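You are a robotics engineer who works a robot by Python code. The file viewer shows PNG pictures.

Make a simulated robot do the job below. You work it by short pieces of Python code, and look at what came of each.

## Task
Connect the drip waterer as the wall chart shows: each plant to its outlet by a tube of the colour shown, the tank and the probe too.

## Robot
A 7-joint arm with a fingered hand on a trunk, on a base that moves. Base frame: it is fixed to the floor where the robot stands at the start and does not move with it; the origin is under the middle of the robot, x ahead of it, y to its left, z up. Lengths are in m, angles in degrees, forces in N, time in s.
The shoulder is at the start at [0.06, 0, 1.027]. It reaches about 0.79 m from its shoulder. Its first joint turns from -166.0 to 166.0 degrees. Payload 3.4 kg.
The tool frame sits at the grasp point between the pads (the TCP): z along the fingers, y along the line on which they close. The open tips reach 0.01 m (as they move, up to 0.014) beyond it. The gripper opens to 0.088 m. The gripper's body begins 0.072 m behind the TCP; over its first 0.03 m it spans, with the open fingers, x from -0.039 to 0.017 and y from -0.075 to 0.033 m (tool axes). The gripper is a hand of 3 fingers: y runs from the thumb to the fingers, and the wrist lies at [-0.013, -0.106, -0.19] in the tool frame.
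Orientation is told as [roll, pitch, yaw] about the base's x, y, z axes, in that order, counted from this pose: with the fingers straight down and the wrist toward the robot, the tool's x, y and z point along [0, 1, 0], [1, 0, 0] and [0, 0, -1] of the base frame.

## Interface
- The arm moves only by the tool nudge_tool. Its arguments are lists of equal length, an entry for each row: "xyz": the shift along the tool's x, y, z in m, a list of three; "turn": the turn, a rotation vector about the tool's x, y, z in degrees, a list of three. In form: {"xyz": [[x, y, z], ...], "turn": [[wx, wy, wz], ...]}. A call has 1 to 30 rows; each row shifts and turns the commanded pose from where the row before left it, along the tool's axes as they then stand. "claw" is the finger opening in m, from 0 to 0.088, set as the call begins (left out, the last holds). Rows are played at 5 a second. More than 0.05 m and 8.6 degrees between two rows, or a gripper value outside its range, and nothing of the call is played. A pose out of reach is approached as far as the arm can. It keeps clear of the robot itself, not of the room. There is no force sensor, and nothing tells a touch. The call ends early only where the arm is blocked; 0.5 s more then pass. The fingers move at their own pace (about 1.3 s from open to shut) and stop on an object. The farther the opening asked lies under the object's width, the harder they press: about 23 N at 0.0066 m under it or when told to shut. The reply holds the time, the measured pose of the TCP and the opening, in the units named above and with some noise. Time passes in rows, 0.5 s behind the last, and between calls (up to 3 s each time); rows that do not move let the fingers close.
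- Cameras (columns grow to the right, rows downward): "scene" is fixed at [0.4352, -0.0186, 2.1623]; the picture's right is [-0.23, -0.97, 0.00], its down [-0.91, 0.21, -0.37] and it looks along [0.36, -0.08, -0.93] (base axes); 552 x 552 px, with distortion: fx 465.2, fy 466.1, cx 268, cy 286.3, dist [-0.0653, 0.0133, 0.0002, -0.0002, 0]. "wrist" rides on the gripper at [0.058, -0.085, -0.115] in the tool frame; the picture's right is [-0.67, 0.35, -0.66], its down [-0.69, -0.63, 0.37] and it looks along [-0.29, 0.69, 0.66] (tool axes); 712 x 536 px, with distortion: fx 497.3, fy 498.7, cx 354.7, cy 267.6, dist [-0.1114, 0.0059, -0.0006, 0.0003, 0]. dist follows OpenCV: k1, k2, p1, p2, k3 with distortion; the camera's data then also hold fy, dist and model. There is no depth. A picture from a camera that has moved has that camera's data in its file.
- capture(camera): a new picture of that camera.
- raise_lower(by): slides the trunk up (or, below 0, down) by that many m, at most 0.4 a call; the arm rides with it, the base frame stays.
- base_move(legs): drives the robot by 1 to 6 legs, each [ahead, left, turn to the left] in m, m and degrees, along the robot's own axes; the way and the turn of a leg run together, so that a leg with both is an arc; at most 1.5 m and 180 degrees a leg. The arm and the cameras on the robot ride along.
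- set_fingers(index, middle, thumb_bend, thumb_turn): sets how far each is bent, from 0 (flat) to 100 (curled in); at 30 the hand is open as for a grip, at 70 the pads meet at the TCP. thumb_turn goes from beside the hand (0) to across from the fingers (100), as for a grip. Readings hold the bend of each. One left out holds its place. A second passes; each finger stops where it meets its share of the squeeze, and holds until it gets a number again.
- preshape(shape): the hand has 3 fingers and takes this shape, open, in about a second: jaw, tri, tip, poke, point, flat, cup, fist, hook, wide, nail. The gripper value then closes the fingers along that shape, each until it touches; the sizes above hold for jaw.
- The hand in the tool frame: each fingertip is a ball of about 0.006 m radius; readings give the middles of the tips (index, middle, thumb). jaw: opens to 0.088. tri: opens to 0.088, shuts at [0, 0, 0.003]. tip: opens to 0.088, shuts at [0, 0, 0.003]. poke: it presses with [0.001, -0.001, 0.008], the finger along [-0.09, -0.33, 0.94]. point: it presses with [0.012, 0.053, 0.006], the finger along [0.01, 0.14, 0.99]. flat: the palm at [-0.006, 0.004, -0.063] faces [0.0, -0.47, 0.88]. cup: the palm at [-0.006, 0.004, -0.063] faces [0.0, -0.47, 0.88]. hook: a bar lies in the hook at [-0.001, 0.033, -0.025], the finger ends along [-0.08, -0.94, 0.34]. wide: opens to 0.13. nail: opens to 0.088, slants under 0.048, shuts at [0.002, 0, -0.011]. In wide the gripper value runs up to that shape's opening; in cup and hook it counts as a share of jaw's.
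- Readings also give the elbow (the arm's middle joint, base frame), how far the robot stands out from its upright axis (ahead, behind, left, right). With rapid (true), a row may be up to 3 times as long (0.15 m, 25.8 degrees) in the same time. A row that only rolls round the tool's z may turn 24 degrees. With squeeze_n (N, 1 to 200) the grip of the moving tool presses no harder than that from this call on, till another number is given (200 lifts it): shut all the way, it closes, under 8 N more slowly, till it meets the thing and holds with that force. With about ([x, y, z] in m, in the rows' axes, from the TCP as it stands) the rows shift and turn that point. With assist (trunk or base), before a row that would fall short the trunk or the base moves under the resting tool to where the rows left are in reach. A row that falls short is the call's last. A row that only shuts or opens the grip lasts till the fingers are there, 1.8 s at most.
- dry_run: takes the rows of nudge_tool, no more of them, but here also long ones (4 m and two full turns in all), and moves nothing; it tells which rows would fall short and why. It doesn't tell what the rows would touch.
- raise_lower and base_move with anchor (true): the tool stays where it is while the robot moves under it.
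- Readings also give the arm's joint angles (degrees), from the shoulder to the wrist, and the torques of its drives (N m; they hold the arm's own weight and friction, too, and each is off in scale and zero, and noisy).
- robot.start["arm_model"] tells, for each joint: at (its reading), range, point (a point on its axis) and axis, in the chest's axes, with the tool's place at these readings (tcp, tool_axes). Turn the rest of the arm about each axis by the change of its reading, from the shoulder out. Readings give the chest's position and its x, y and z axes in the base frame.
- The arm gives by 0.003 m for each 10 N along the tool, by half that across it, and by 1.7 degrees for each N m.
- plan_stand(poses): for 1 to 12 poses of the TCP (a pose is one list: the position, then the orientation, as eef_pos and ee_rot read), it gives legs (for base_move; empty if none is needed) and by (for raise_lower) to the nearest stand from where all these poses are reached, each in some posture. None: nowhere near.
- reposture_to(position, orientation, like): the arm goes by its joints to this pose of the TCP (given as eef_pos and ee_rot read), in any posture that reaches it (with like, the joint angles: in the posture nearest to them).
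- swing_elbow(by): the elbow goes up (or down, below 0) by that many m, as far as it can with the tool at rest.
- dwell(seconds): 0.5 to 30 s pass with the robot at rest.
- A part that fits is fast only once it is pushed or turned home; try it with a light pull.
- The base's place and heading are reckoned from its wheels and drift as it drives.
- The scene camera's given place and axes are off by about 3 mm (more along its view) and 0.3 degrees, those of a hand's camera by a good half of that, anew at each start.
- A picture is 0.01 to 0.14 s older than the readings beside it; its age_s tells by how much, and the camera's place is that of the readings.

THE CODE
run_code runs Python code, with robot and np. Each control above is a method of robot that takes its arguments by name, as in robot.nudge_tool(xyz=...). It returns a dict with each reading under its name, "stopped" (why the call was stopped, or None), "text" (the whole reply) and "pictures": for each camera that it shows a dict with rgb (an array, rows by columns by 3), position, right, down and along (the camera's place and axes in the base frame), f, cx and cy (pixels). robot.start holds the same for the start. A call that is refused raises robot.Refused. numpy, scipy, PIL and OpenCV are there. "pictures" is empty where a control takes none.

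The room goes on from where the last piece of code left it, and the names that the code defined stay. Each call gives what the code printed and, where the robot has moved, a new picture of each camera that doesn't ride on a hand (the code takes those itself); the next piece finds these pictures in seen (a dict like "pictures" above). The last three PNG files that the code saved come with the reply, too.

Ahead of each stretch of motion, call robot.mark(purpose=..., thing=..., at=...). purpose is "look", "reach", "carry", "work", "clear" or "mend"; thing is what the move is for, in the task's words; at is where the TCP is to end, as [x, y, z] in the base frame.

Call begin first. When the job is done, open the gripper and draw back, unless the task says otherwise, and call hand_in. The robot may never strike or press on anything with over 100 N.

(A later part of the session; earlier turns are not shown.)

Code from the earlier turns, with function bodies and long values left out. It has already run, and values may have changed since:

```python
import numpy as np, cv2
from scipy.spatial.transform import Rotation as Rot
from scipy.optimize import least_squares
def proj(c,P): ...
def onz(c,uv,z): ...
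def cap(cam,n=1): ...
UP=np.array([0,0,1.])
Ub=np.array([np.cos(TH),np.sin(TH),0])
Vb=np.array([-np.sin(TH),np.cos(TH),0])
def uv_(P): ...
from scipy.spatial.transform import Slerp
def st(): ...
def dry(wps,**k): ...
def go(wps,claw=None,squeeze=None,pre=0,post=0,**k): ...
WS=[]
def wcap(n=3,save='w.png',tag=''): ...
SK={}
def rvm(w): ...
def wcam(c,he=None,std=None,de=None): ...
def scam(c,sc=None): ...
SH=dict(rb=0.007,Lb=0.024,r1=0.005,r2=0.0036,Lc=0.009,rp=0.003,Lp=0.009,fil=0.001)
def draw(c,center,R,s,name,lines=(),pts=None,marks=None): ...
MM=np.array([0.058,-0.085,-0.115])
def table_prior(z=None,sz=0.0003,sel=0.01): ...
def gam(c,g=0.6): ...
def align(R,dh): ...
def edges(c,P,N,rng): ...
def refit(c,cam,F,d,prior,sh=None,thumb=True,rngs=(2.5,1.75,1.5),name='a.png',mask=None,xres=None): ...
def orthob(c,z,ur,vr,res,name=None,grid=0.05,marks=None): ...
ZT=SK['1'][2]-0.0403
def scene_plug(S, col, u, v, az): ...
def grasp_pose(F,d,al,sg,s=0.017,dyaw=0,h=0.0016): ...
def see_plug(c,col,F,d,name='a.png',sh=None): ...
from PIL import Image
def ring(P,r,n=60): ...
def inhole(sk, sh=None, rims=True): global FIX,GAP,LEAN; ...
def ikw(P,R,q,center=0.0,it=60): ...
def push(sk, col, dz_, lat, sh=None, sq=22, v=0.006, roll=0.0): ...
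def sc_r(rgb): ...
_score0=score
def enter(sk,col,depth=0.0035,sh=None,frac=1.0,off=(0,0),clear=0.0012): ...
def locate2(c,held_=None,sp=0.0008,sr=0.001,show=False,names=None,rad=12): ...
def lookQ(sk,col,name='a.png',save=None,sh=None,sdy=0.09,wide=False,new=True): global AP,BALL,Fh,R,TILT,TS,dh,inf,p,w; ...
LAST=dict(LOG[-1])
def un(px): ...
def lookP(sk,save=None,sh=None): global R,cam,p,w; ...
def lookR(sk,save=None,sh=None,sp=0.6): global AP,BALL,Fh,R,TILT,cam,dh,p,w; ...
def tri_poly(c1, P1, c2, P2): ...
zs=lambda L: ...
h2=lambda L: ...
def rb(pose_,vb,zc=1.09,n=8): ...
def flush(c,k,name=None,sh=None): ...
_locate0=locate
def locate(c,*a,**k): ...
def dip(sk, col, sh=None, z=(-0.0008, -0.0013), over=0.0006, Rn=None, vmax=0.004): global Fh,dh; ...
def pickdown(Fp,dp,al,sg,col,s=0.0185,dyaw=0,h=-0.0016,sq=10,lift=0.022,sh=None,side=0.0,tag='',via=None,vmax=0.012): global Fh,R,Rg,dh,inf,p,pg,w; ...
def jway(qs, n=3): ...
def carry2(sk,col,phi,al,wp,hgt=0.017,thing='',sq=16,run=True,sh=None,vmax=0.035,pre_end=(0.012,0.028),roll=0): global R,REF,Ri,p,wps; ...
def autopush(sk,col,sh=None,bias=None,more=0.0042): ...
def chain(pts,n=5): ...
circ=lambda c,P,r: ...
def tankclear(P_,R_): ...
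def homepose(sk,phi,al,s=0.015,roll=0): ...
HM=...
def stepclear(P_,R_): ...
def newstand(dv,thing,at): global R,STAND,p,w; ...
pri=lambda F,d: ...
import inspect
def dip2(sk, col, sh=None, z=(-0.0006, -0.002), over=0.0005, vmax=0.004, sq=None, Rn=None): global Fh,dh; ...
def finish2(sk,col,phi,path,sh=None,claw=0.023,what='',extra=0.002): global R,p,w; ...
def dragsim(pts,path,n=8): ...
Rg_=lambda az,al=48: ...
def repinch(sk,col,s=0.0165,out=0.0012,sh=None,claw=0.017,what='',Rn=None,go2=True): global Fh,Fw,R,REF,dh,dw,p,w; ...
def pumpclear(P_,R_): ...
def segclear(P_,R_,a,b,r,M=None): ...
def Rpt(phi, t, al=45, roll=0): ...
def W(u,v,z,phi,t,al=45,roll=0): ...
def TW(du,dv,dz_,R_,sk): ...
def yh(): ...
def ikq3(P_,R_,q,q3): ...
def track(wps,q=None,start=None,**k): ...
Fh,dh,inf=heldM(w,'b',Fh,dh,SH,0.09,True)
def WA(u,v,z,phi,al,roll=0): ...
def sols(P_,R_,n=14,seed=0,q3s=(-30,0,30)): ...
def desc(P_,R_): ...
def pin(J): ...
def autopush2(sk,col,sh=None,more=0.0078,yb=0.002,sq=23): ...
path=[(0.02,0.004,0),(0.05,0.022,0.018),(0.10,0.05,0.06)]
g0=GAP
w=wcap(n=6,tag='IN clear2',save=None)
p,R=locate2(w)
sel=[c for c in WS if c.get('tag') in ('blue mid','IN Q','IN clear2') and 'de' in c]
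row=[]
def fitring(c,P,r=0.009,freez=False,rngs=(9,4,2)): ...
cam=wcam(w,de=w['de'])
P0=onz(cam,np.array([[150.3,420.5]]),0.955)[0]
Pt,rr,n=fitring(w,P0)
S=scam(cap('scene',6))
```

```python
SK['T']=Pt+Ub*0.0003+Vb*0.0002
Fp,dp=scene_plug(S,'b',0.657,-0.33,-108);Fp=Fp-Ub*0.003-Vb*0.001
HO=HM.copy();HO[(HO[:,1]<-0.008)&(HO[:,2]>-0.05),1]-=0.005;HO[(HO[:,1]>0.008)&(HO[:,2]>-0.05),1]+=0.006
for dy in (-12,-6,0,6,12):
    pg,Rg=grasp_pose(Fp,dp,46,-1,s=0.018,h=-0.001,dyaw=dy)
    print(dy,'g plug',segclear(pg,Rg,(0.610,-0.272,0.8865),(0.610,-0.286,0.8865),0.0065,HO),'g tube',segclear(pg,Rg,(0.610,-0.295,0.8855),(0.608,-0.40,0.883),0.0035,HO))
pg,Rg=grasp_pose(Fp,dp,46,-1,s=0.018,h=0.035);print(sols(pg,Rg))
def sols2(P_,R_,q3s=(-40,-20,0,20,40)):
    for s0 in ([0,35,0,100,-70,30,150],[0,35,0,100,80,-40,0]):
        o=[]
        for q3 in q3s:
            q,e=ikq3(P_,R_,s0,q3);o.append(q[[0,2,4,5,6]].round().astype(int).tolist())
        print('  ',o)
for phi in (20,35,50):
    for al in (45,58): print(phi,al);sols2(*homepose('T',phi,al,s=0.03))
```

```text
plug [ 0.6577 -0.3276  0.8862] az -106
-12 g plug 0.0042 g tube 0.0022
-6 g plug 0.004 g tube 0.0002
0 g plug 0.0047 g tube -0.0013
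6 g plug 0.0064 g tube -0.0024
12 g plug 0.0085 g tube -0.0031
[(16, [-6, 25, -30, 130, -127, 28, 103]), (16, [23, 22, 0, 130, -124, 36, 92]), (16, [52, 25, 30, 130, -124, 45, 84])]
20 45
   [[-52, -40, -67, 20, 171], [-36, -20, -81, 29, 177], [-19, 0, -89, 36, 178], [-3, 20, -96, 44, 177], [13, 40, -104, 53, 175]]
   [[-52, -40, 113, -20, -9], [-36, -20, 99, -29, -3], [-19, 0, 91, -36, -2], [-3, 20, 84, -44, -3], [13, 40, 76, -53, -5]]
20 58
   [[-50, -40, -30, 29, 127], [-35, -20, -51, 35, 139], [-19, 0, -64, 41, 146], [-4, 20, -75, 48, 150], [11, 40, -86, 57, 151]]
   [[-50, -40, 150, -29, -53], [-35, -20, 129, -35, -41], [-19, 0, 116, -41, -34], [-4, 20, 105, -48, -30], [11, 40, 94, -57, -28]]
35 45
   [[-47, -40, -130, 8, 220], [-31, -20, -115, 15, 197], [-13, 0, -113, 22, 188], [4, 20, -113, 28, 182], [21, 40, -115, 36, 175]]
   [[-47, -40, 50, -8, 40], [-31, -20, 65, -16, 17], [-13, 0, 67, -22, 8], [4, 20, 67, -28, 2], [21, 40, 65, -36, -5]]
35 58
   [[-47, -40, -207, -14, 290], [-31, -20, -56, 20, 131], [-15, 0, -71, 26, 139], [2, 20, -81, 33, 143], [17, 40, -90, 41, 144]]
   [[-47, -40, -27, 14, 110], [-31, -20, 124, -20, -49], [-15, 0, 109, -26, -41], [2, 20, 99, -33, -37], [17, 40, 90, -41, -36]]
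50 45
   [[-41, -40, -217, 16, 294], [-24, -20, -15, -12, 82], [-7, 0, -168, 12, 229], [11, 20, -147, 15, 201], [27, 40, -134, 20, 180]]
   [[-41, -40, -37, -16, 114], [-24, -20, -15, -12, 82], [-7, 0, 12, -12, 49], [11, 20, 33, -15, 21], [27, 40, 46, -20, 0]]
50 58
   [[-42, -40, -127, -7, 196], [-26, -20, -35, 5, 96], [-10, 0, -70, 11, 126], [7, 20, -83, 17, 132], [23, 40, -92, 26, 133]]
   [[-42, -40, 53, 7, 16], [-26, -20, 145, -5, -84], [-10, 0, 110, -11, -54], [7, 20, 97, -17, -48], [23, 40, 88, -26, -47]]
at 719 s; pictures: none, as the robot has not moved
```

```python
pg,Rg=grasp_pose(Fp,dp,46,-1,s=0.018,h=-0.001,dyaw=-8);ph=pg+UP*0.037-dp*0.015
q0=np.array(LAST['joint angles']);print(sols(ph,Rg))
for tgt in ([20,24,0,128,-118,38,90],[20,24,0,128,62,-38,-90]):
    q1=ikw(ph,Rg,np.array(tgt,float))[0];qm=(q0+q1)/2+np.array([0,-14,0,4,0,0,0]);J=jway([q0,qm,q1],4);print()
    for qq,P_,R_ in J: print(qq.round().astype(int),uv_(P_).round(3),'z',uv_(R_[:,2]).round(2),'cam',uv_(P_+R_@MM).round(3),'low %.3f'%(min((P_+R_@m[:3])[2]-m[3] for m in HM)-ZT),'tank %.3f'%tankclear(P_,R_)[0])
```

```text
[(20, [-11, 27, -30, 127, -103, 31, 90]), (20, [18, 24, 0, 127, -107, 42, 86]), (20, [46, 27, 30, 127, -111, 52, 81])]

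[-19  34   6  93 118 -65 -19] [ 0.821 -0.014  0.973] z [ 0.51 -0.1  -0.85] cam [0.817 0.082 1.094] low 0.096 tank 0.022
[-14  27   5  99  89 -52  -6] [ 0.883 -0.03   1.06 ] z [ 0.78  0.01 -0.62] cam [0.814 0.066 1.16 ] low 0.178 tank 0.103
[-10  20   4 105  61 -38   7] [ 0.904 -0.015  1.112] z [ 0.83  0.22 -0.51] cam [0.794 0.06  1.191] low 0.224 tank 0.149
[ -5  16   3 110  33 -25  20] [0.892 0.001 1.106] z [ 0.71  0.38 -0.59] cam [0.77  0.052 1.184] low 0.217 tank 0.141
[  0  15   3 114   5 -12  33] [ 0.856 -0.008  1.047] z [ 0.48  0.39 -0.78] cam [0.745 0.033 1.145] low 0.163 tank 0.088
[  4  15   2 118 -23   2  46] [ 0.8   -0.058  0.973] z [ 0.19  0.23 -0.95] cam [ 0.719 -0.001  1.091] low 0.097 tank 0.064
[  9  16   1 121 -51  15  59] [ 0.736 -0.142  0.923] z [-0.07 -0.05 -1.  ] cam [ 0.688 -0.05   1.038] low 0.047 tank 0.136
[ 13  19   1 124 -79  28  72] [ 0.683 -0.237  0.907] z [-0.26 -0.37 -0.89] cam [ 0.657 -0.11   0.991] low 0.028 tank 0.143
[  18   24    0  127 -107   42   85] [ 0.657 -0.318  0.916] z [-0.3  -0.66 -0.69] cam [ 0.63  -0.17   0.954] low 0.035 tank 0.193

[-19  34   6  93 118 -65 -19] [ 0.821 -0.014  0.973] z [ 0.51 -0.1  -0.85] cam [0.817 0.082 1.094] low 0.096 tank 0.022
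[-14  27   5  99 112 -62 -29] [ 0.82  -0.06   1.012] z [ 0.49 -0.14 -0.86] cam [0.809 0.047 1.123] low 0.133 tank 0.064
[-10  20   4 105 106 -59 -38] [ 0.811 -0.106  1.038] z [ 0.45 -0.2  -0.87] cam [0.796 0.013 1.135] low 0.155 tank 0.109
[ -5  16   3 110 101 -56 -48] [ 0.796 -0.15   1.047] z [ 0.37 -0.28 -0.89] cam [ 0.781 -0.02   1.129] low 0.161 tank 0.148
[  0  15   3 114  95 -53 -57] [ 0.777 -0.191  1.038] z [ 0.25 -0.37 -0.89] cam [ 0.762 -0.052  1.105] low 0.149 tank 0.152
[  4  15   2 118  90 -50 -66] [ 0.754 -0.229  1.017] z [ 0.11 -0.46 -0.88] cam [ 0.739 -0.084  1.07 ] low 0.128 tank 0.143
[  9  16   1 121  84 -47 -76] [ 0.727 -0.263  0.992] z [-0.03 -0.54 -0.84] cam [ 0.71  -0.116  1.034] low 0.104 tank 0.149
[ 13  19   1 124  79 -45 -85] [ 0.695 -0.293  0.959] z [-0.17 -0.61 -0.78] cam [ 0.674 -0.145  0.996] low 0.075 tank 0.170
[ 18  24   0 127  73 -42 -94] [ 0.657 -0.318  0.916] z [-0.3  -0.66 -0.69] cam [ 0.63  -0.17   0.954] low 0.035 tank 0.193
at 719 s; pictures: none, as the robot has not moved
```

```python
def goJ(qs,end,n=3,**k):
    J=jway(qs,n);e0=Rot.from_matrix(R@J[0][2].T).as_rotvec();d0=p-J[0][1];N=len(J)-1
    return [(P_+d0*(1-i/N),rvm(e0*(1-i/N))@R_) for i,(qq,P_,R_) in enumerate(J)][1:-1]+[end]
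wps=goJ([q0,qm,q1],(ph,Rg));Q=track(wps,start=(p,R));print(Q[-1].round());r=dry(wps,start=(p,R))
if 'every row' in r['text']:
    robot.mark(purpose='reach',thing='blue tube, free plug',at=list(map(float,pg)))
    go(wps,start=(p,R),claw=0.0205);st();w=wcap(n=3,tag='blue R2 hover');p,R=locate(w);Fp,dp=see_plug(w,'b',Fp,dp)
```

```text
[  5.  24. -14. 127.  75. -37. -92.   0.]
15 rows: every row is in reach
fingertips at the last pose, as now bent (base frame): [[0.719, -0.202, 0.921], [0.703, -0.182, 0.948], [0.685, -0.192, 0.922]]
t 722.8 uvz [ 0.6545 -0.3202  0.915 ] rpy [-46.0, 0.0, -15.0] gap 0.0215 q [2.5, 25.1, -16.3, 126.5, 74.7, -36.3, -91.5] elb [ 0.4467 -0.0779  1.311 ]
   tips [[0.0028, 0.0162, -0.0103], [-0.007, -0.0037, -0.0398], [0.0014, -0.0176, -0.0104]] bend [71.0, 93.0, 50.0, 100.0] tq [1.59, -7.87, -1.21, -3.18, -0.21, -0.36, -0.02]
seen [ 0.6581 -0.3334  0.886 ] az -106.3 el -0.1 moved [ 3.4 -4.8 -0.3] h 6.1 85 0.13
at 723 s; pictures: scene, w.png, a.png
```

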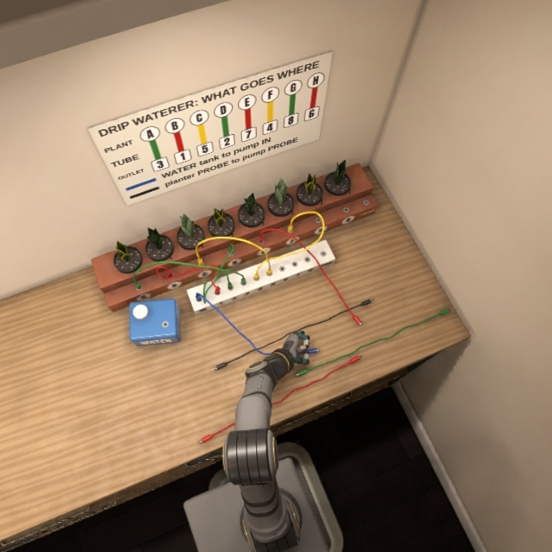

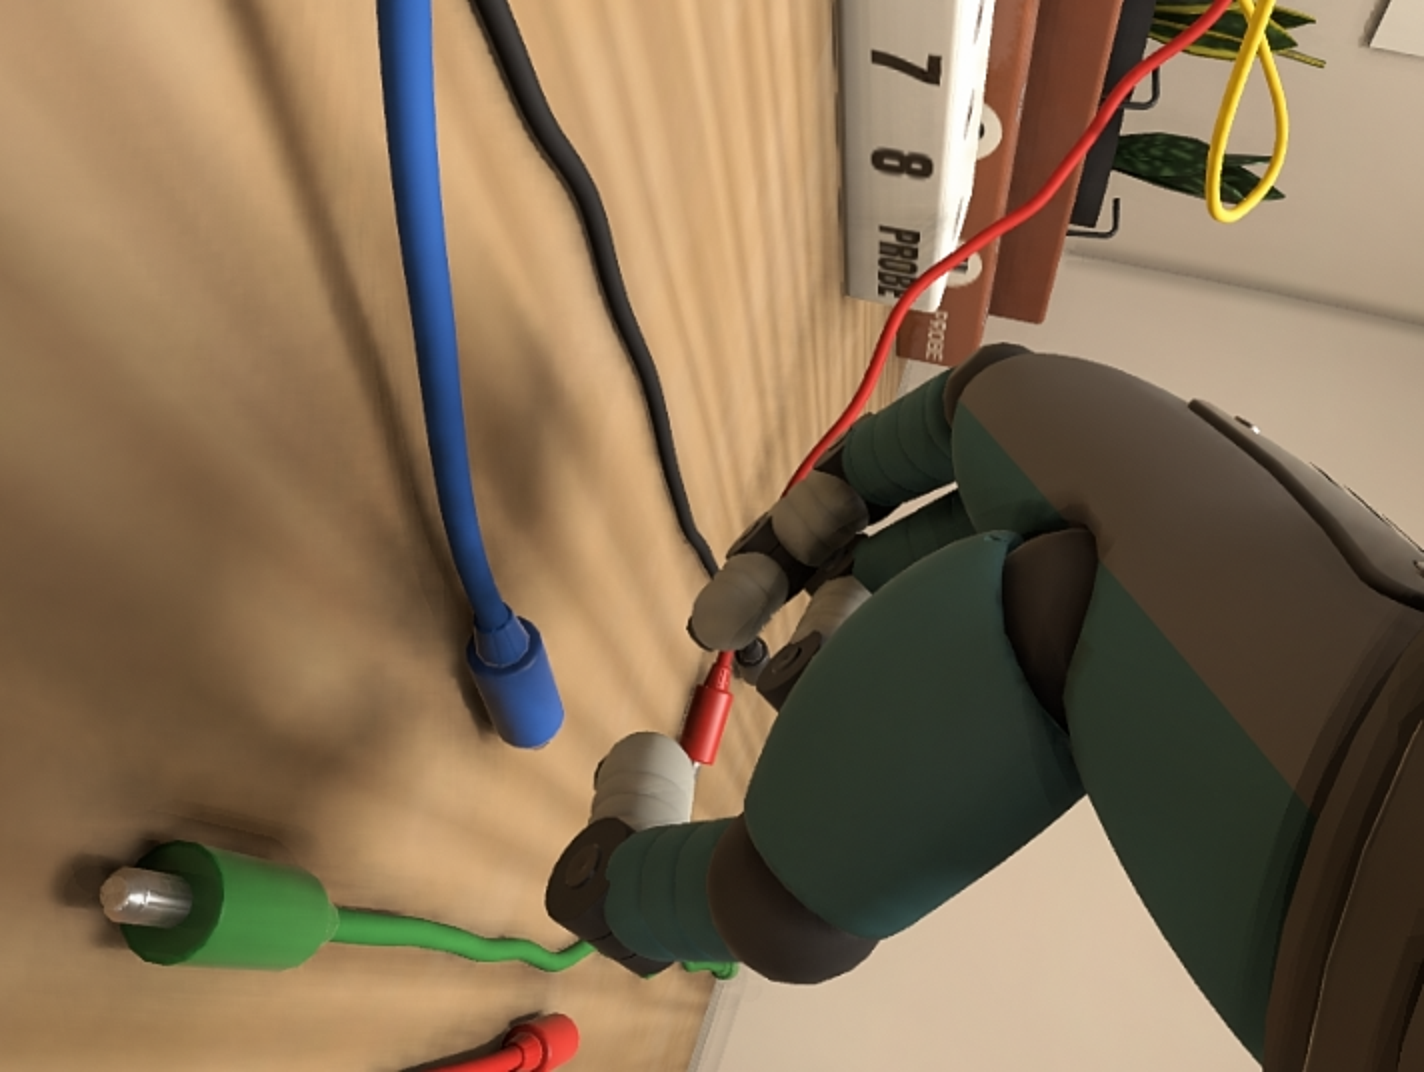

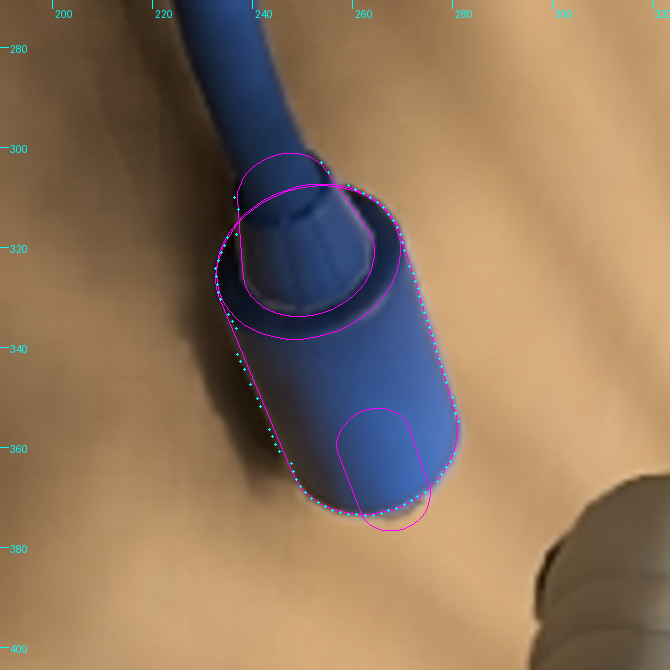

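```python
cam=wcam(w,de=w.get('de'));GT=[uv_(x) for x in onz(cam,np.array([(345,922),(420,932),(500,952),(560,960)])/2,0.8835)];print(np.round(GT,4))
def freefit(c,F,d,sh=None):
    cam=wcam(c,de=c.get('de'));F1,d1,i1=refit(c,cam,F,d,table_prior(ZT+0.0064,0.002,0.015),rngs=(2.5,1.5),name=None,sh=sh);print('free fit',uv_(F1-d1*0.0124),'shift',(uv_(F1-F)*1e3).round(1));return F1,d1
Fp,dp=freefit(w,Fp,dp)
pg,Rg=grasp_pose(Fp,dp,46,-1,s=0.018,h=-0.001,dyaw=-7);c_=min(segclear(pg+Rg[:,1]*0.002,Rg,GT[i],GT[i+1],0.0028,HO) for i in range(3));print(c_)
if c_>0.0: pickdown(Fp,dp,46,-1,'b',s=0.018,h=-0.0017,dyaw=-7,tag='blue R2',sq=14,side=0.0015,via=[(0.001,0.010)])
```

```text
[[ 0.6126 -0.3136  0.8835]
 [ 0.6127 -0.3415  0.8835]
 [ 0.6108 -0.3861  0.8835]
 [ 0.6103 -0.4337  0.8835]]
free fit [ 0.6579 -0.3327  0.8862] shift [-0.1  0.7  0.2]
0.0044
down force [-0.7  2.3 -4.7] closed [-5.3  5.7 -6. ] gap 0.0141
t 726.6 uvz [ 0.6553 -0.3366  0.898 ] rpy [-46.0, 0.0, -13.4] gap 0.0099 q [4.8, 29.0, -17.3, 125.5, 66.0, -34.3, -84.6] elb [ 0.462  -0.0841  1.3007]
   tips [[0.0035, 0.0101, -0.0115], [-0.0069, -0.0022, -0.0483], [0.0022, -0.0116, -0.0123]] bend [74.0, 99.0, 50.0, 100.0] tq [0.84, -9.17, -1.5, -2.64, -0.07, -0.46, -0.03]
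held al 45.5 dy 0.065 s -16.8 out 1.1 n 56 med 0.15 scores [47, 46, 46, 45, 31, 6] x idx 3.5 thumb 2.2
at 727 s; pictures: scene, a.png
```

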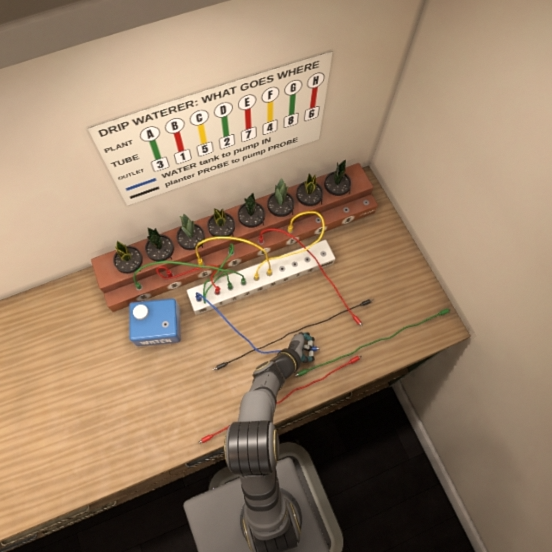

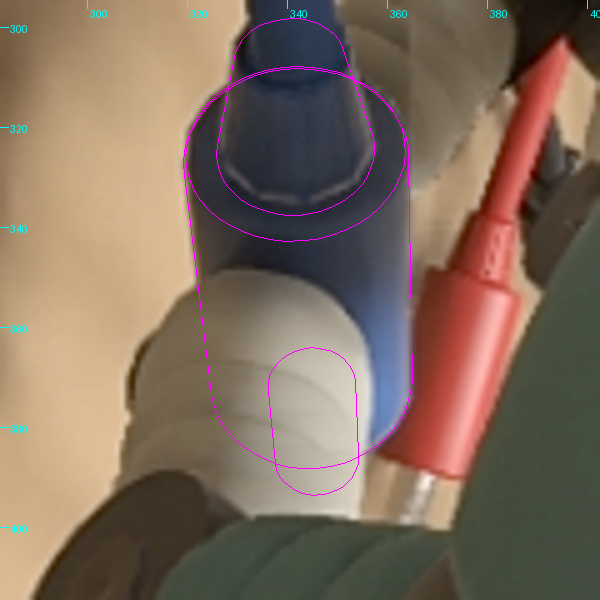

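```python
for nm,c_ in dict(a=[W(0.635,-0.28,0.94,72,0.05),W(0.615,-0.14,0.975,78,0.25),W(0.645,0.0,1.02,68,0.65),W(0.725,0.045,1.065,52,0.95),W(0.81,0.035,1.085,38,1.08),W(0.855,0.023,1.05,28,1.08),W(0.8635,0.0216,1.0,26,1.05)],
  b=[W(0.635,-0.28,0.94,72,0.05),W(0.625,-0.14,0.98,75,0.35),W(0.66,-0.01,1.025,60,0.8),W(0.735,0.04,1.07,45,1.0),W(0.81,0.035,1.085,35,1.08),W(0.855,0.023,1.05,28,1.08),W(0.8635,0.0216,1.0,26,1.05)]).items():
    Q=track(c_,start=(p,R));print(nm,len(Q));print(Q[::2].round().astype(int),Q[-1].round());globals()['wpT'+nm]=c_
```

```text
a 21
[[   4   25  -17  129   66  -33  -85    0]
 [   1    7  -16  140   71  -29  -93    0]
 [  -4   -6  -12  147   91  -27 -105    3]
 [ -11  -16   -8  147  114  -27 -114   18]
 [ -17  -18   -7  147  130  -26 -112    0]
 [ -21  -18   -8  144  140  -20 -107    0]
 [ -12  -15    3  141  135  -13  -85    0]
 [  16  -10   30  135  104   -5  -38    0]
 [  22    4   38  123   74  -19   -1    0]
 [  17   24   38  110   72  -39    1    0]
 [  14   33   36  108   68  -43    3    0]] [ 14.  33.  36. 108.  68. -43.   3.   0.]
b 21
[[   4   25  -17  129   65  -34  -85    0]
 [   1    7  -16  140   72  -28  -93    0]
 [  -2   -6  -13  145   97  -23 -109    0]
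 [  -8  -15  -13  147  122  -20 -121    1]
 [ -13  -19  -12  147  133  -18 -117    7]
 [ -14  -19  -10  147  140  -12 -107    6]
 [   2  -17   11  146  139   -5  -86    0]
 [  50  -19   61  136  138    0  -60    0]
 [  87  -27   95  122  147    2  -53    0]
 [ 109  -41  112  110  154    0  -46    0]
 [ 113  -48  117  108  157    1  -43    0]] [113. -48. 117. 108. 157.   1. -43.   0.]
at 727 s; pictures: none, as the robot has not moved
```

```python
for nm,c_ in dict(c=[W(0.655,-0.28,0.945,68,0.03),W(0.66,-0.15,0.99,66,0.18),W(0.69,-0.01,1.035,52,0.5),W(0.755,0.04,1.075,38,0.85),W(0.82,0.033,1.085,28,1.03),W(0.856,0.023,1.05,24,1.05),W(0.8635,0.0216,1.0,24,1.03)],
  d=[W(0.655,-0.28,0.945,68,0.03),W(0.66,-0.15,0.99,62,0.22),W(0.69,0.0,1.035,46,0.55),W(0.755,0.045,1.075,33,0.85),W(0.82,0.033,1.085,25,1.03),W(0.856,0.023,1.05,22,1.05),W(0.8635,0.0216,1.0,22,1.03)]).items():
    Q=track(c_,start=(p,R));print(nm,len(Q));print(Q[::2].round().astype(int),Q[-1].round());globals()['wpT'+nm]=c_
```

```text
c 21
[[   3   26  -17  127   69  -34  -87    0]
 [  -2   13  -15  132   85  -35 -101    0]
 [  -7    4   -9  134  104  -39 -109    0]
 [ -12   -1   -4  132  119  -43 -109    0]
 [ -16   -2    1  127  130  -46 -101    0]
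 [ -18   -3    2  124  135  -44  -90    0]
 [ -18   -2    4  122  132  -39  -74    0]
 [ -18    0    4  120  123  -33  -53    0]
 [ -18    8    2  115  103  -31  -24    0]
 [ -18   21   -1  107   89  -32   -4    0]
 [ -19   28   -1  106   83  -32    4    0]] [-19.  28.  -1. 106.  83. -32.   4.   0.]
d 20
[[   3   26  -17  127   69  -34  -87    0]
 [  -2   12  -15  132   87  -35 -101    0]
 [  -7    4   -9  133  108  -39 -109    0]
 [ -12   -1   -3  131  123  -44 -105    0]
 [ -16   -2    1  127  131  -47  -94    0]
 [ -19   -2    4  124  134  -46  -79    0]
 [ -19    0    6  120  128  -42  -61    0]
 [ -19    4    5  117  115  -37  -38    0]
 [ -19   14    1  110   98  -34  -13    0]
 [ -19   26   -1  105   87  -34    0    0]] [-19.  29.  -1. 105.  85. -34.   3.   0.]
at 727 s; pictures: none, as the robot has not moved
```

```python
r=dry(wpTc,start=(p,R))
if 'every row' in r['text']:
    robot.mark(purpose='carry',thing='blue tube, free plug to the WATER tank',at=list(map(float,SK['T']+UP*0.017)))
    go(wpTc,start=(p,R),claw=0.0,squeeze=14);st();lookQ('T','b',save='w.png',wide=True);REF=dict(LAST)
    S=scam(cap('scene',3));draw(S,np.array([185,305.]),70,6,'b.png',[])
```

```text
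21 rows: every row is in reach
fingertips at the last pose, as now bent (base frame): [[0.853, 0.154, 1.002], [0.817, 0.146, 1.02], [0.839, 0.171, 1.002]]
t 731.3 uvz [0.867  0.0194 0.9933] rpy [47.7, 0.2, -56.0] gap 0.007 q [-17.4, 27.2, -0.4, 106.7, 82.0, -31.2, 3.7] elb [ 0.4525 -0.0198  1.303 ]
   tips [[0.0034, 0.0091, -0.0098], [-0.0071, -0.0023, -0.0501], [0.0022, -0.0116, -0.0123]] bend [74.0, 100.0, 50.0, 100.0] tq [1.42, -9.81, -0.73, -4.31, -0.37, -0.29, 0.03]
held al 41.0 dy 0.043 s -16.0 out 0.8 n 56 med 0.16 scores [30, 6, 1, 1, -2, -2, -5, -6, -6] x idx 3.4 thumb 2.2
   sd [0.5 0.3 0.4] tip-sock [ 0.1 -2.7 22. ] ball [ 0.1 -2.6 24.8] tilt [-0.2 -2.6] axis at pinch [ 0.2 -1.6 47. ] t 731.3
at 731 s; pictures: scene, w.png, a.png, b.png
```

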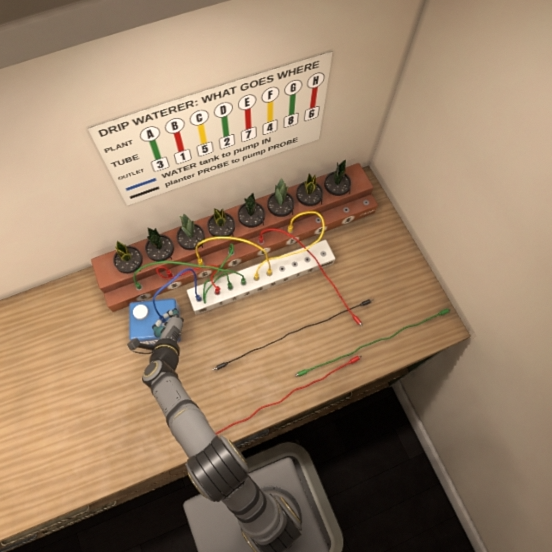

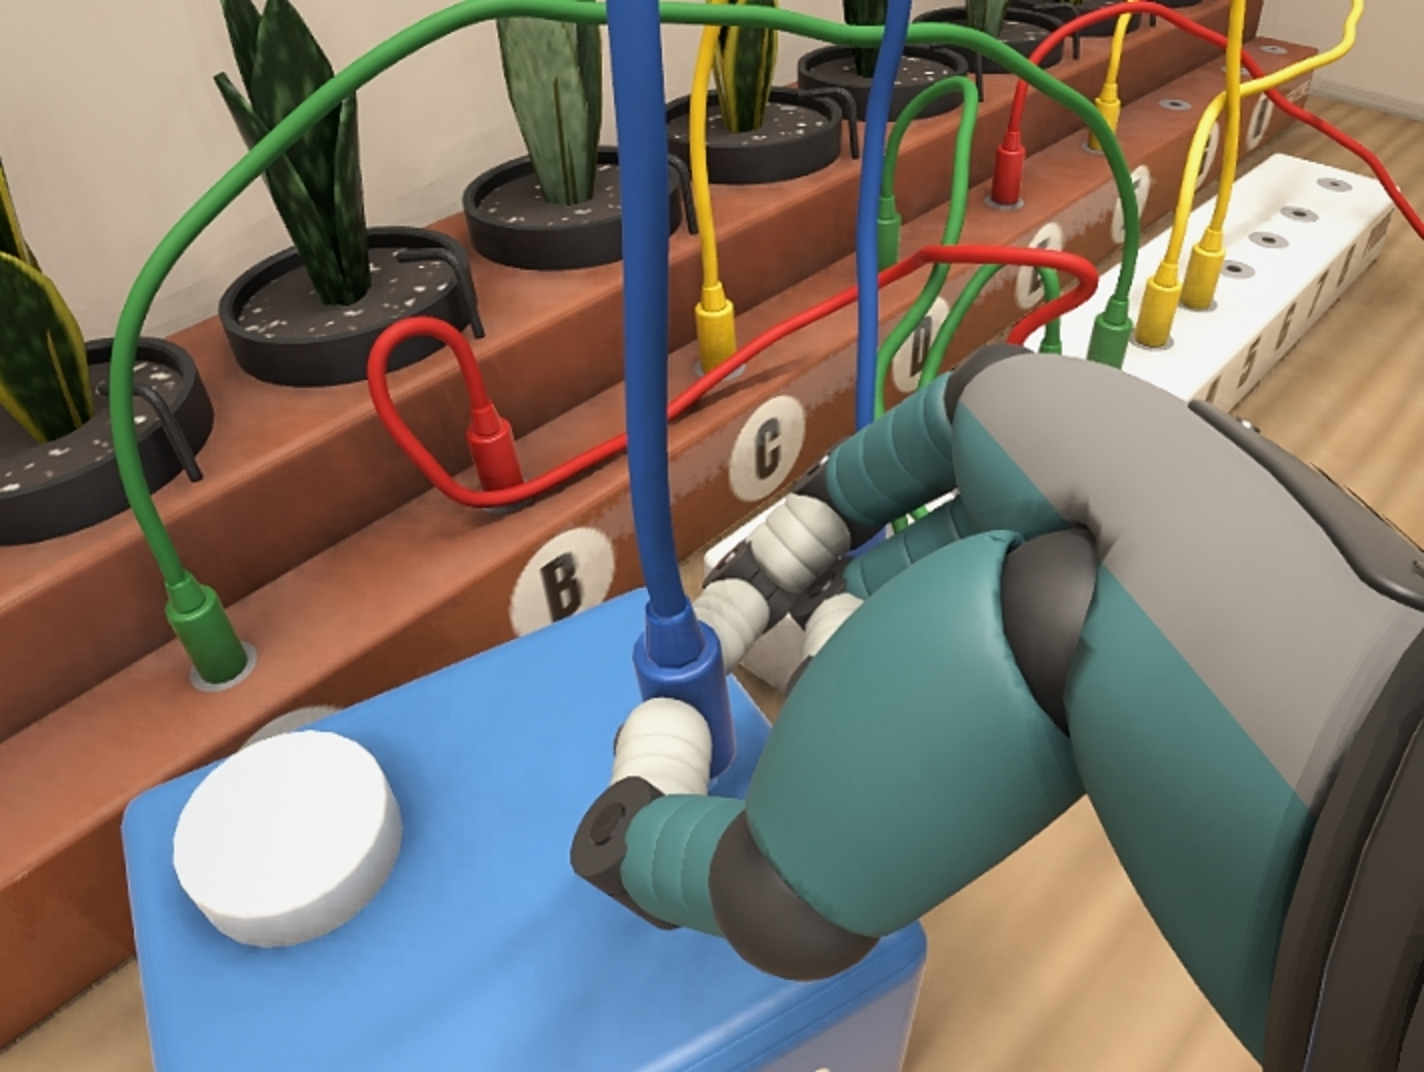

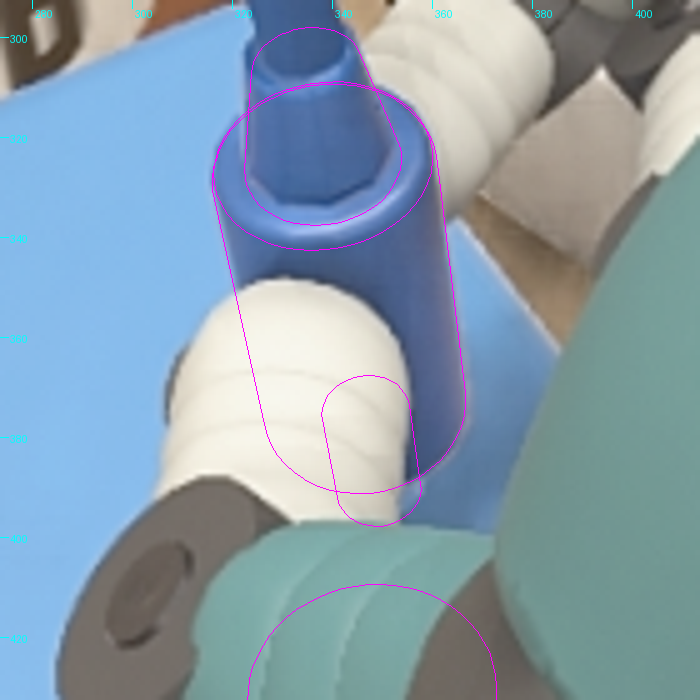

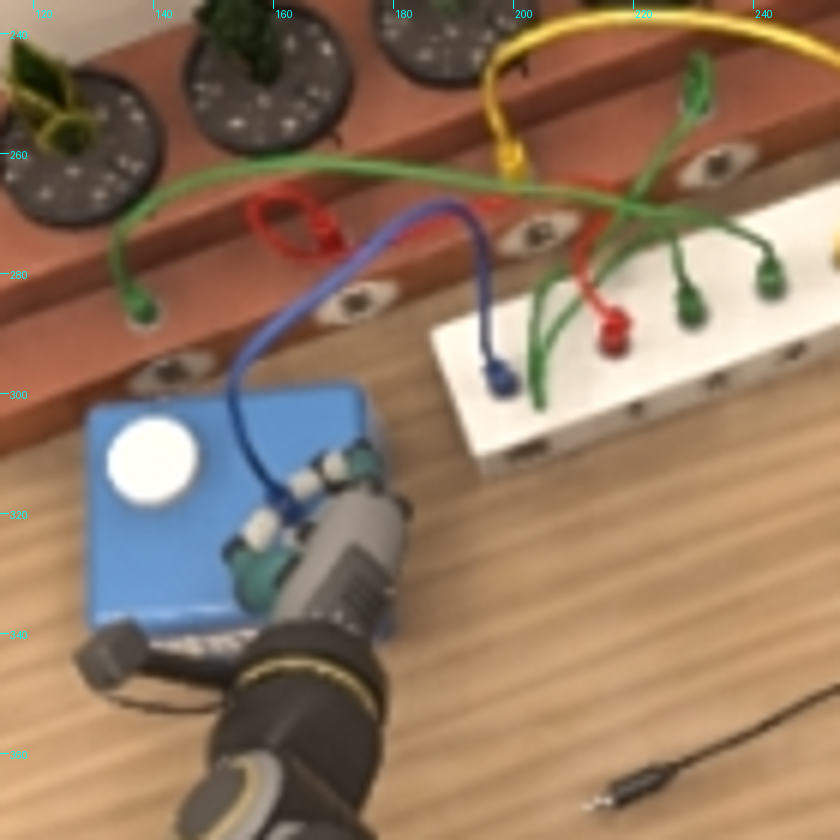

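```python
def score(rgb,col):
    if col=='r': return sc_r(rgb)+0.07
    if col=='b':
        f=rgb.astype(np.float32);return np.minimum(_score0(rgb,'b'),(0.415-(f[...,1]-f[...,0])/np.maximum(f[...,2]-f[...,0],8))/0.15)
    return _score0(rgb,col)
lookQ('T','b',wide=True,new=False,name='b.png')
if inf['sc']>35:
    Ri=Slerp([0,1],Rot.from_matrix([R,align(R,dh)]))(0.8).as_matrix();tipT=Fh+dh*SH['Lp']
    go([TW(0,0,0.0045,Ri,'T')],start=(p,R),vmax=0.01);st();lookQ('T','b',wide=True);REF=dict(LAST)
```

```text
held al 39.1 dy -0.005 s -15.7 out 0.9 n 59 med 0.20 scores [59, 59, 58, 58, 56, 56, 56, 55, 55] x idx 3.4 thumb 2.2
   sd [0.5 0.3 0.4] tip-sock [-0.9 -2.2 22.3] ball [-0.7 -2.2 25.1] tilt [-3.1 -0.9] axis at pinch [ 0.5 -1.8 46.9] t 731.3
t 732.6 uvz [0.8668 0.0209 0.9766] rpy [50.1, -0.3, -56.2] gap 0.007 q [-18.1, 29.9, -0.7, 108.2, 72.3, -33.1, 15.5] elb [ 0.4608 -0.0084  1.2951]
   tips [[0.0034, 0.0091, -0.0098], [-0.0071, -0.0023, -0.0501], [0.0022, -0.0116, -0.0123]] bend [74.0, 100.0, 50.0, 100.0] tq [1.12, -10.02, -0.77, -3.81, -0.3, -0.52, 0.02]
held al 38.5 dy 0.007 s -15.7 out 0.8 n 65 med 0.24 scores [59, 58, 58, 57, 57, 57, 56, 56, 48] x idx 3.4 thumb 2.2
   sd [0.5 0.3 0.4] tip-sock [-0.9  0.3  5.1] ball [-0.9  0.3  7.9] tilt [-0.9 -1.3] axis at pinch [-0.5  0.8 29.8] t 732.6
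at 733 s; pictures: scene, b.png, a.png
```

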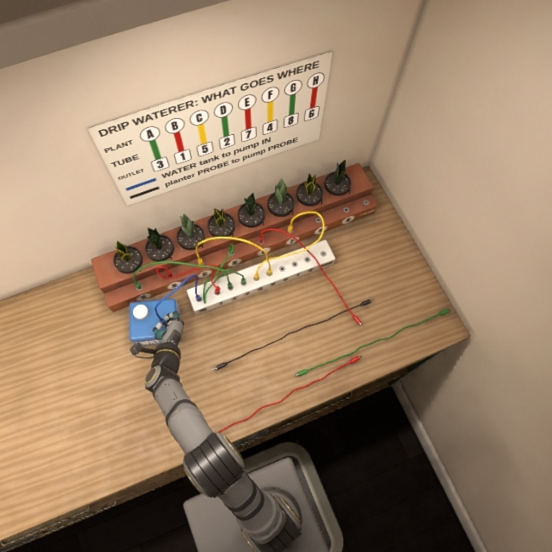

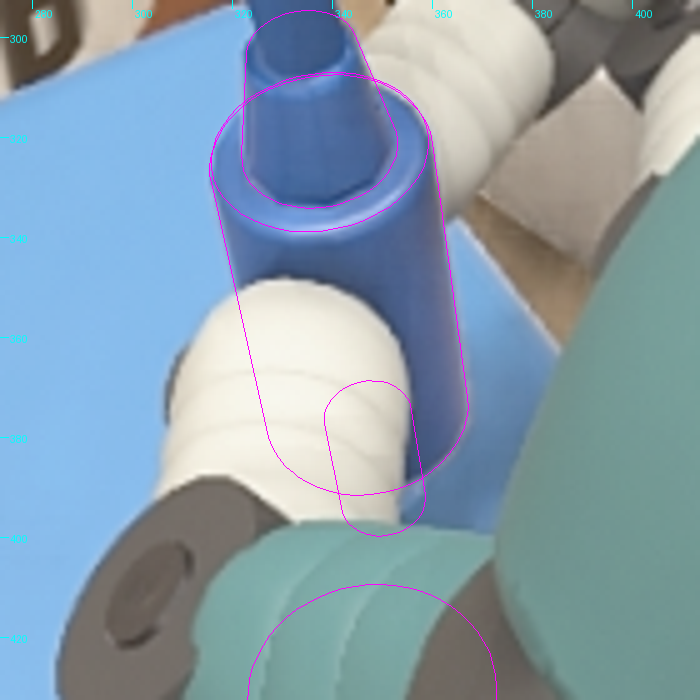

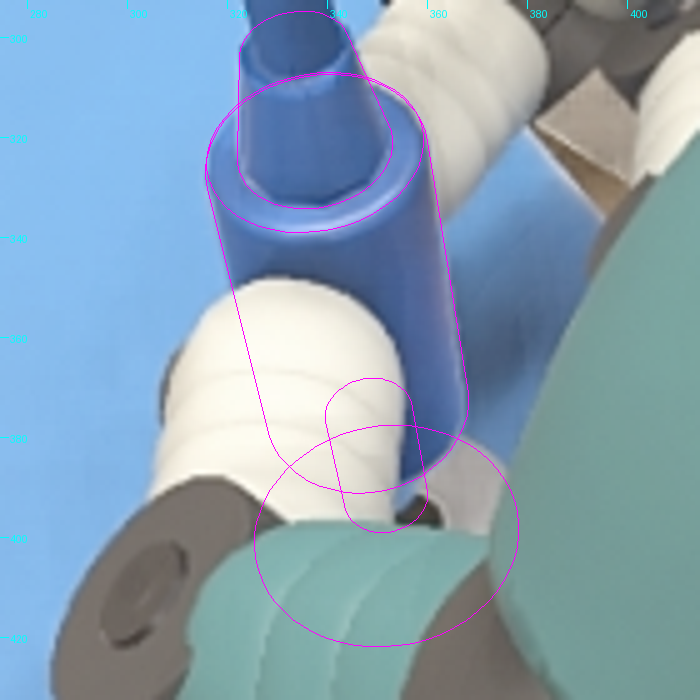

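```python
robot.mark(purpose='work',thing='blue tube plug into the WATER tank',at=list(map(float,SK['T']+UP*0.015)))
enter('T','b',depth=0.004,clear=0.0018);autopush2('T','b',more=0.008,yb=0.0015)
```

```text
force [-0.3 -0.  -3.5]
held al 35.1 dy -0.025 s -15.3 out 0.2 n 58 med 0.13 scores [57, 55, 51, 49, 47, 44] x idx 3.4 thumb 3.1
de [-0.54  0.24 -0.05 -1.1  -0.33  1.65] ['G', 'PR', '7', '8', 'pr'] res [ 0.3  0.4 -9.2 -7.   0.  -0.   0.1  0.3  0.3  0.2]
   sd [0.4 0.3 0.4] tip-sock [-1.7 -0.2 -2.8] ball [-1.5 -0.1 -0. ] tilt [-4.7 -1. ] axis at pinch [ 0.3  0.3 21.4] t 734.1
   in hole: gap 5.0 lean [4.6 0.7] fix [-1.9 -0.3] {'n': 57, 'med': 0.22, 'dl': np.float64(0.01)}
force [ -3.5   1.7 -12.7]
held al 38.9 dy -0.016 s -14.6 out 0.0 n 65 med 0.21 scores [60, 59, 59, 54, 53, 4] x idx 3.4 thumb 3.6
   sd [0.4 0.3 0.4] tip-sock [  0.3  -0.6 -10.2] ball [ 0.3 -0.6 -7.4] tilt [-0.6  0.1] axis at pinch [ 0.5 -0.6 13.4] t 735.3
   in hole: gap -0.6 lean [ 0.5 -0.1] fix [-0.1  0. ] {'n': 61, 'med': 0.21, 'dl': np.float64(-0.11)}
t 735.3 uvz [0.8683 0.0222 0.9585] rpy [50.5, -0.5, -56.3] gap 0.0064 q [-18.0, 32.8, -0.6, 107.8, 68.1, -34.4, 20.4] elb [ 0.4697 -0.009   1.2869]
   tips [[0.0034, 0.0091, -0.0098], [-0.0071, -0.0023, -0.0501], [0.0036, -0.0096, -0.0125]] bend [74.0, 100.0, 50.0, 100.0] tq [0.57, -3.08, 1.16, 2.08, 0.48, 1.6, -0.35]
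at 736 s; pictures: scene, a.png
```

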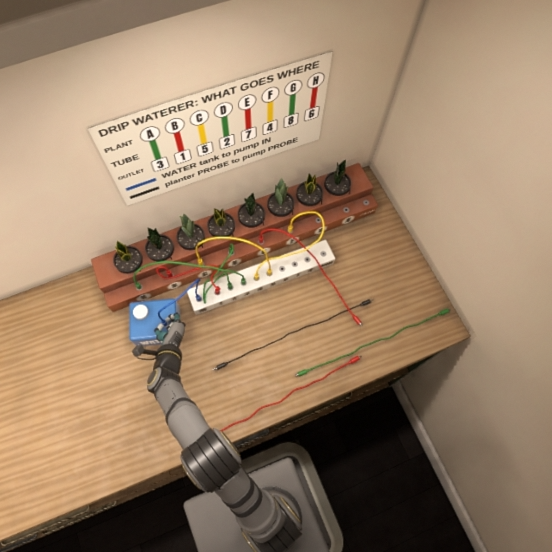

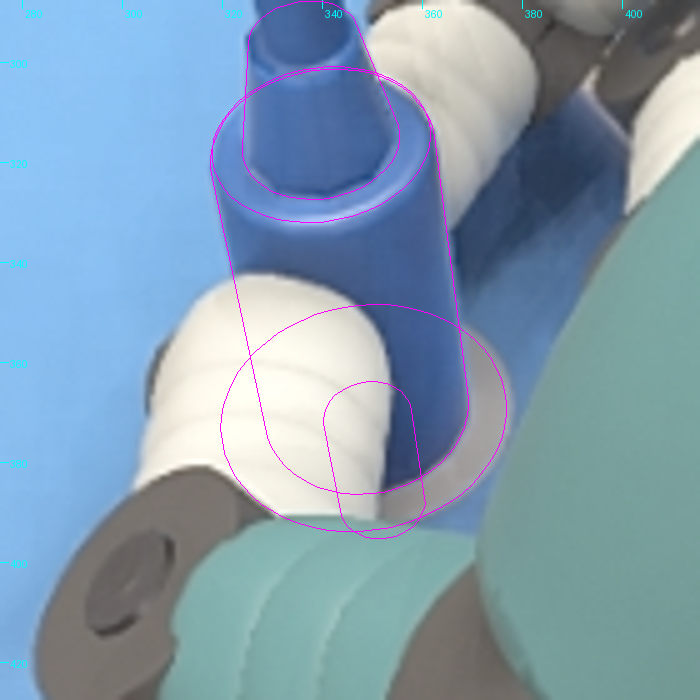

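```python
g0=GAP;push('T','b',0.0015,np.zeros(3),sq=24)
if GAP>g0-0.0009:
    if finish2('T','b',24,[(0.018,0.003),(0.085,0.03,0.005)],what='blue tube plug in the WATER tank',claw=0.023):
        flush(w,'T','b.png')
        for k in ('A','B','C','IN'):
            try: flush(w,k)
            except Exception as e: print(k,'x')
```

```text
force [ -7.    2.7 -12.5]
held al 39.3 dy -0.022 s -14.4 out -0.0 n 59 med 0.19 scores [57, 57, 56, 56, 56, 54] x idx 3.4 thumb 3.6
   sd [0.4 0.3 0.4] tip-sock [  0.3  -0.4 -10.1] ball [ 0.3 -0.5 -7.3] tilt [-0.3  0.6] axis at pinch [ 0.4 -0.7 13.3] t 736.0
   in hole: gap -0.5 lean [ 0.1 -0.4] fix [-0.   0.1] {'n': 63, 'med': 0.18, 'dl': np.float64(-0.1)}
pull [-4.   3.3  1.5]
held al 40.0 dy -0.012 s -14.5 out -0.5 n 65 med 0.19 scores [55, 54, 54, 53, 53, 52] x idx 3.4 thumb 3.0
   sd [0.4 0.3 0.4] tip-sock [ 0.2 -0.6 -9.9] ball [ 0.2 -0.6 -7.1] tilt [-0.1  0.3] axis at pinch [ 0.3 -0.7 13.6] t 737.0
   in hole: gap -0.4 lean [ 0.1 -0.4] fix [-0.   0.1] {'n': 53, 'med': 0.21, 'dl': np.float64(-0.1)}
t 739.9 uvz [ 0.7865 -0.0074  0.9892] rpy [50.2, -0.3, -56.2] gap 0.0242 q [-17.3, 13.8, -0.6, 129.7, 63.7, -34.9, 25.0] elb [ 0.3986 -0.0318  1.3288]
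   tips [[0.0016, 0.0185, -0.0109], [-0.0068, -0.0025, -0.0385], [0.0015, -0.0193, -0.0104]] bend [70.0, 93.0, 50.0, 100.0] tq [1.33, -7.88, -0.64, -3.54, -0.14, -0.4, -0.05]
standing: gap -1.1 tilt [ 2.1 -0.8] rear [-0.7  0.2 23.2] 95 0.18 [0.44 0.04 0.37 0.9  0.67]
T ring off [-0.9 -0.1] r 9.0 40 | gap -0.2 tilt [ 0.3 -0.4] 91 0.21
A ring off [1.7 0.4] r 9.1 27 | gap -1.9 tilt [ 0.1 -0.2] 72 0.17
B ring off [ 3.7 -1.2] r 10.0 20 | gap -0.7 tilt [-0.6 -2. ] 40 0.35
C ring off [ 1.9 -0.5] r 9.0 27 | gap -1.6 tilt [-0.5 -0.8] 90 0.12
IN ring off [-0.9  0.3] r 8.9 37 | gap -0.2 tilt [-0.9 -1.5] 86 0.17
at 740 s; pictures: scene, w.png, a.png, b.png
```

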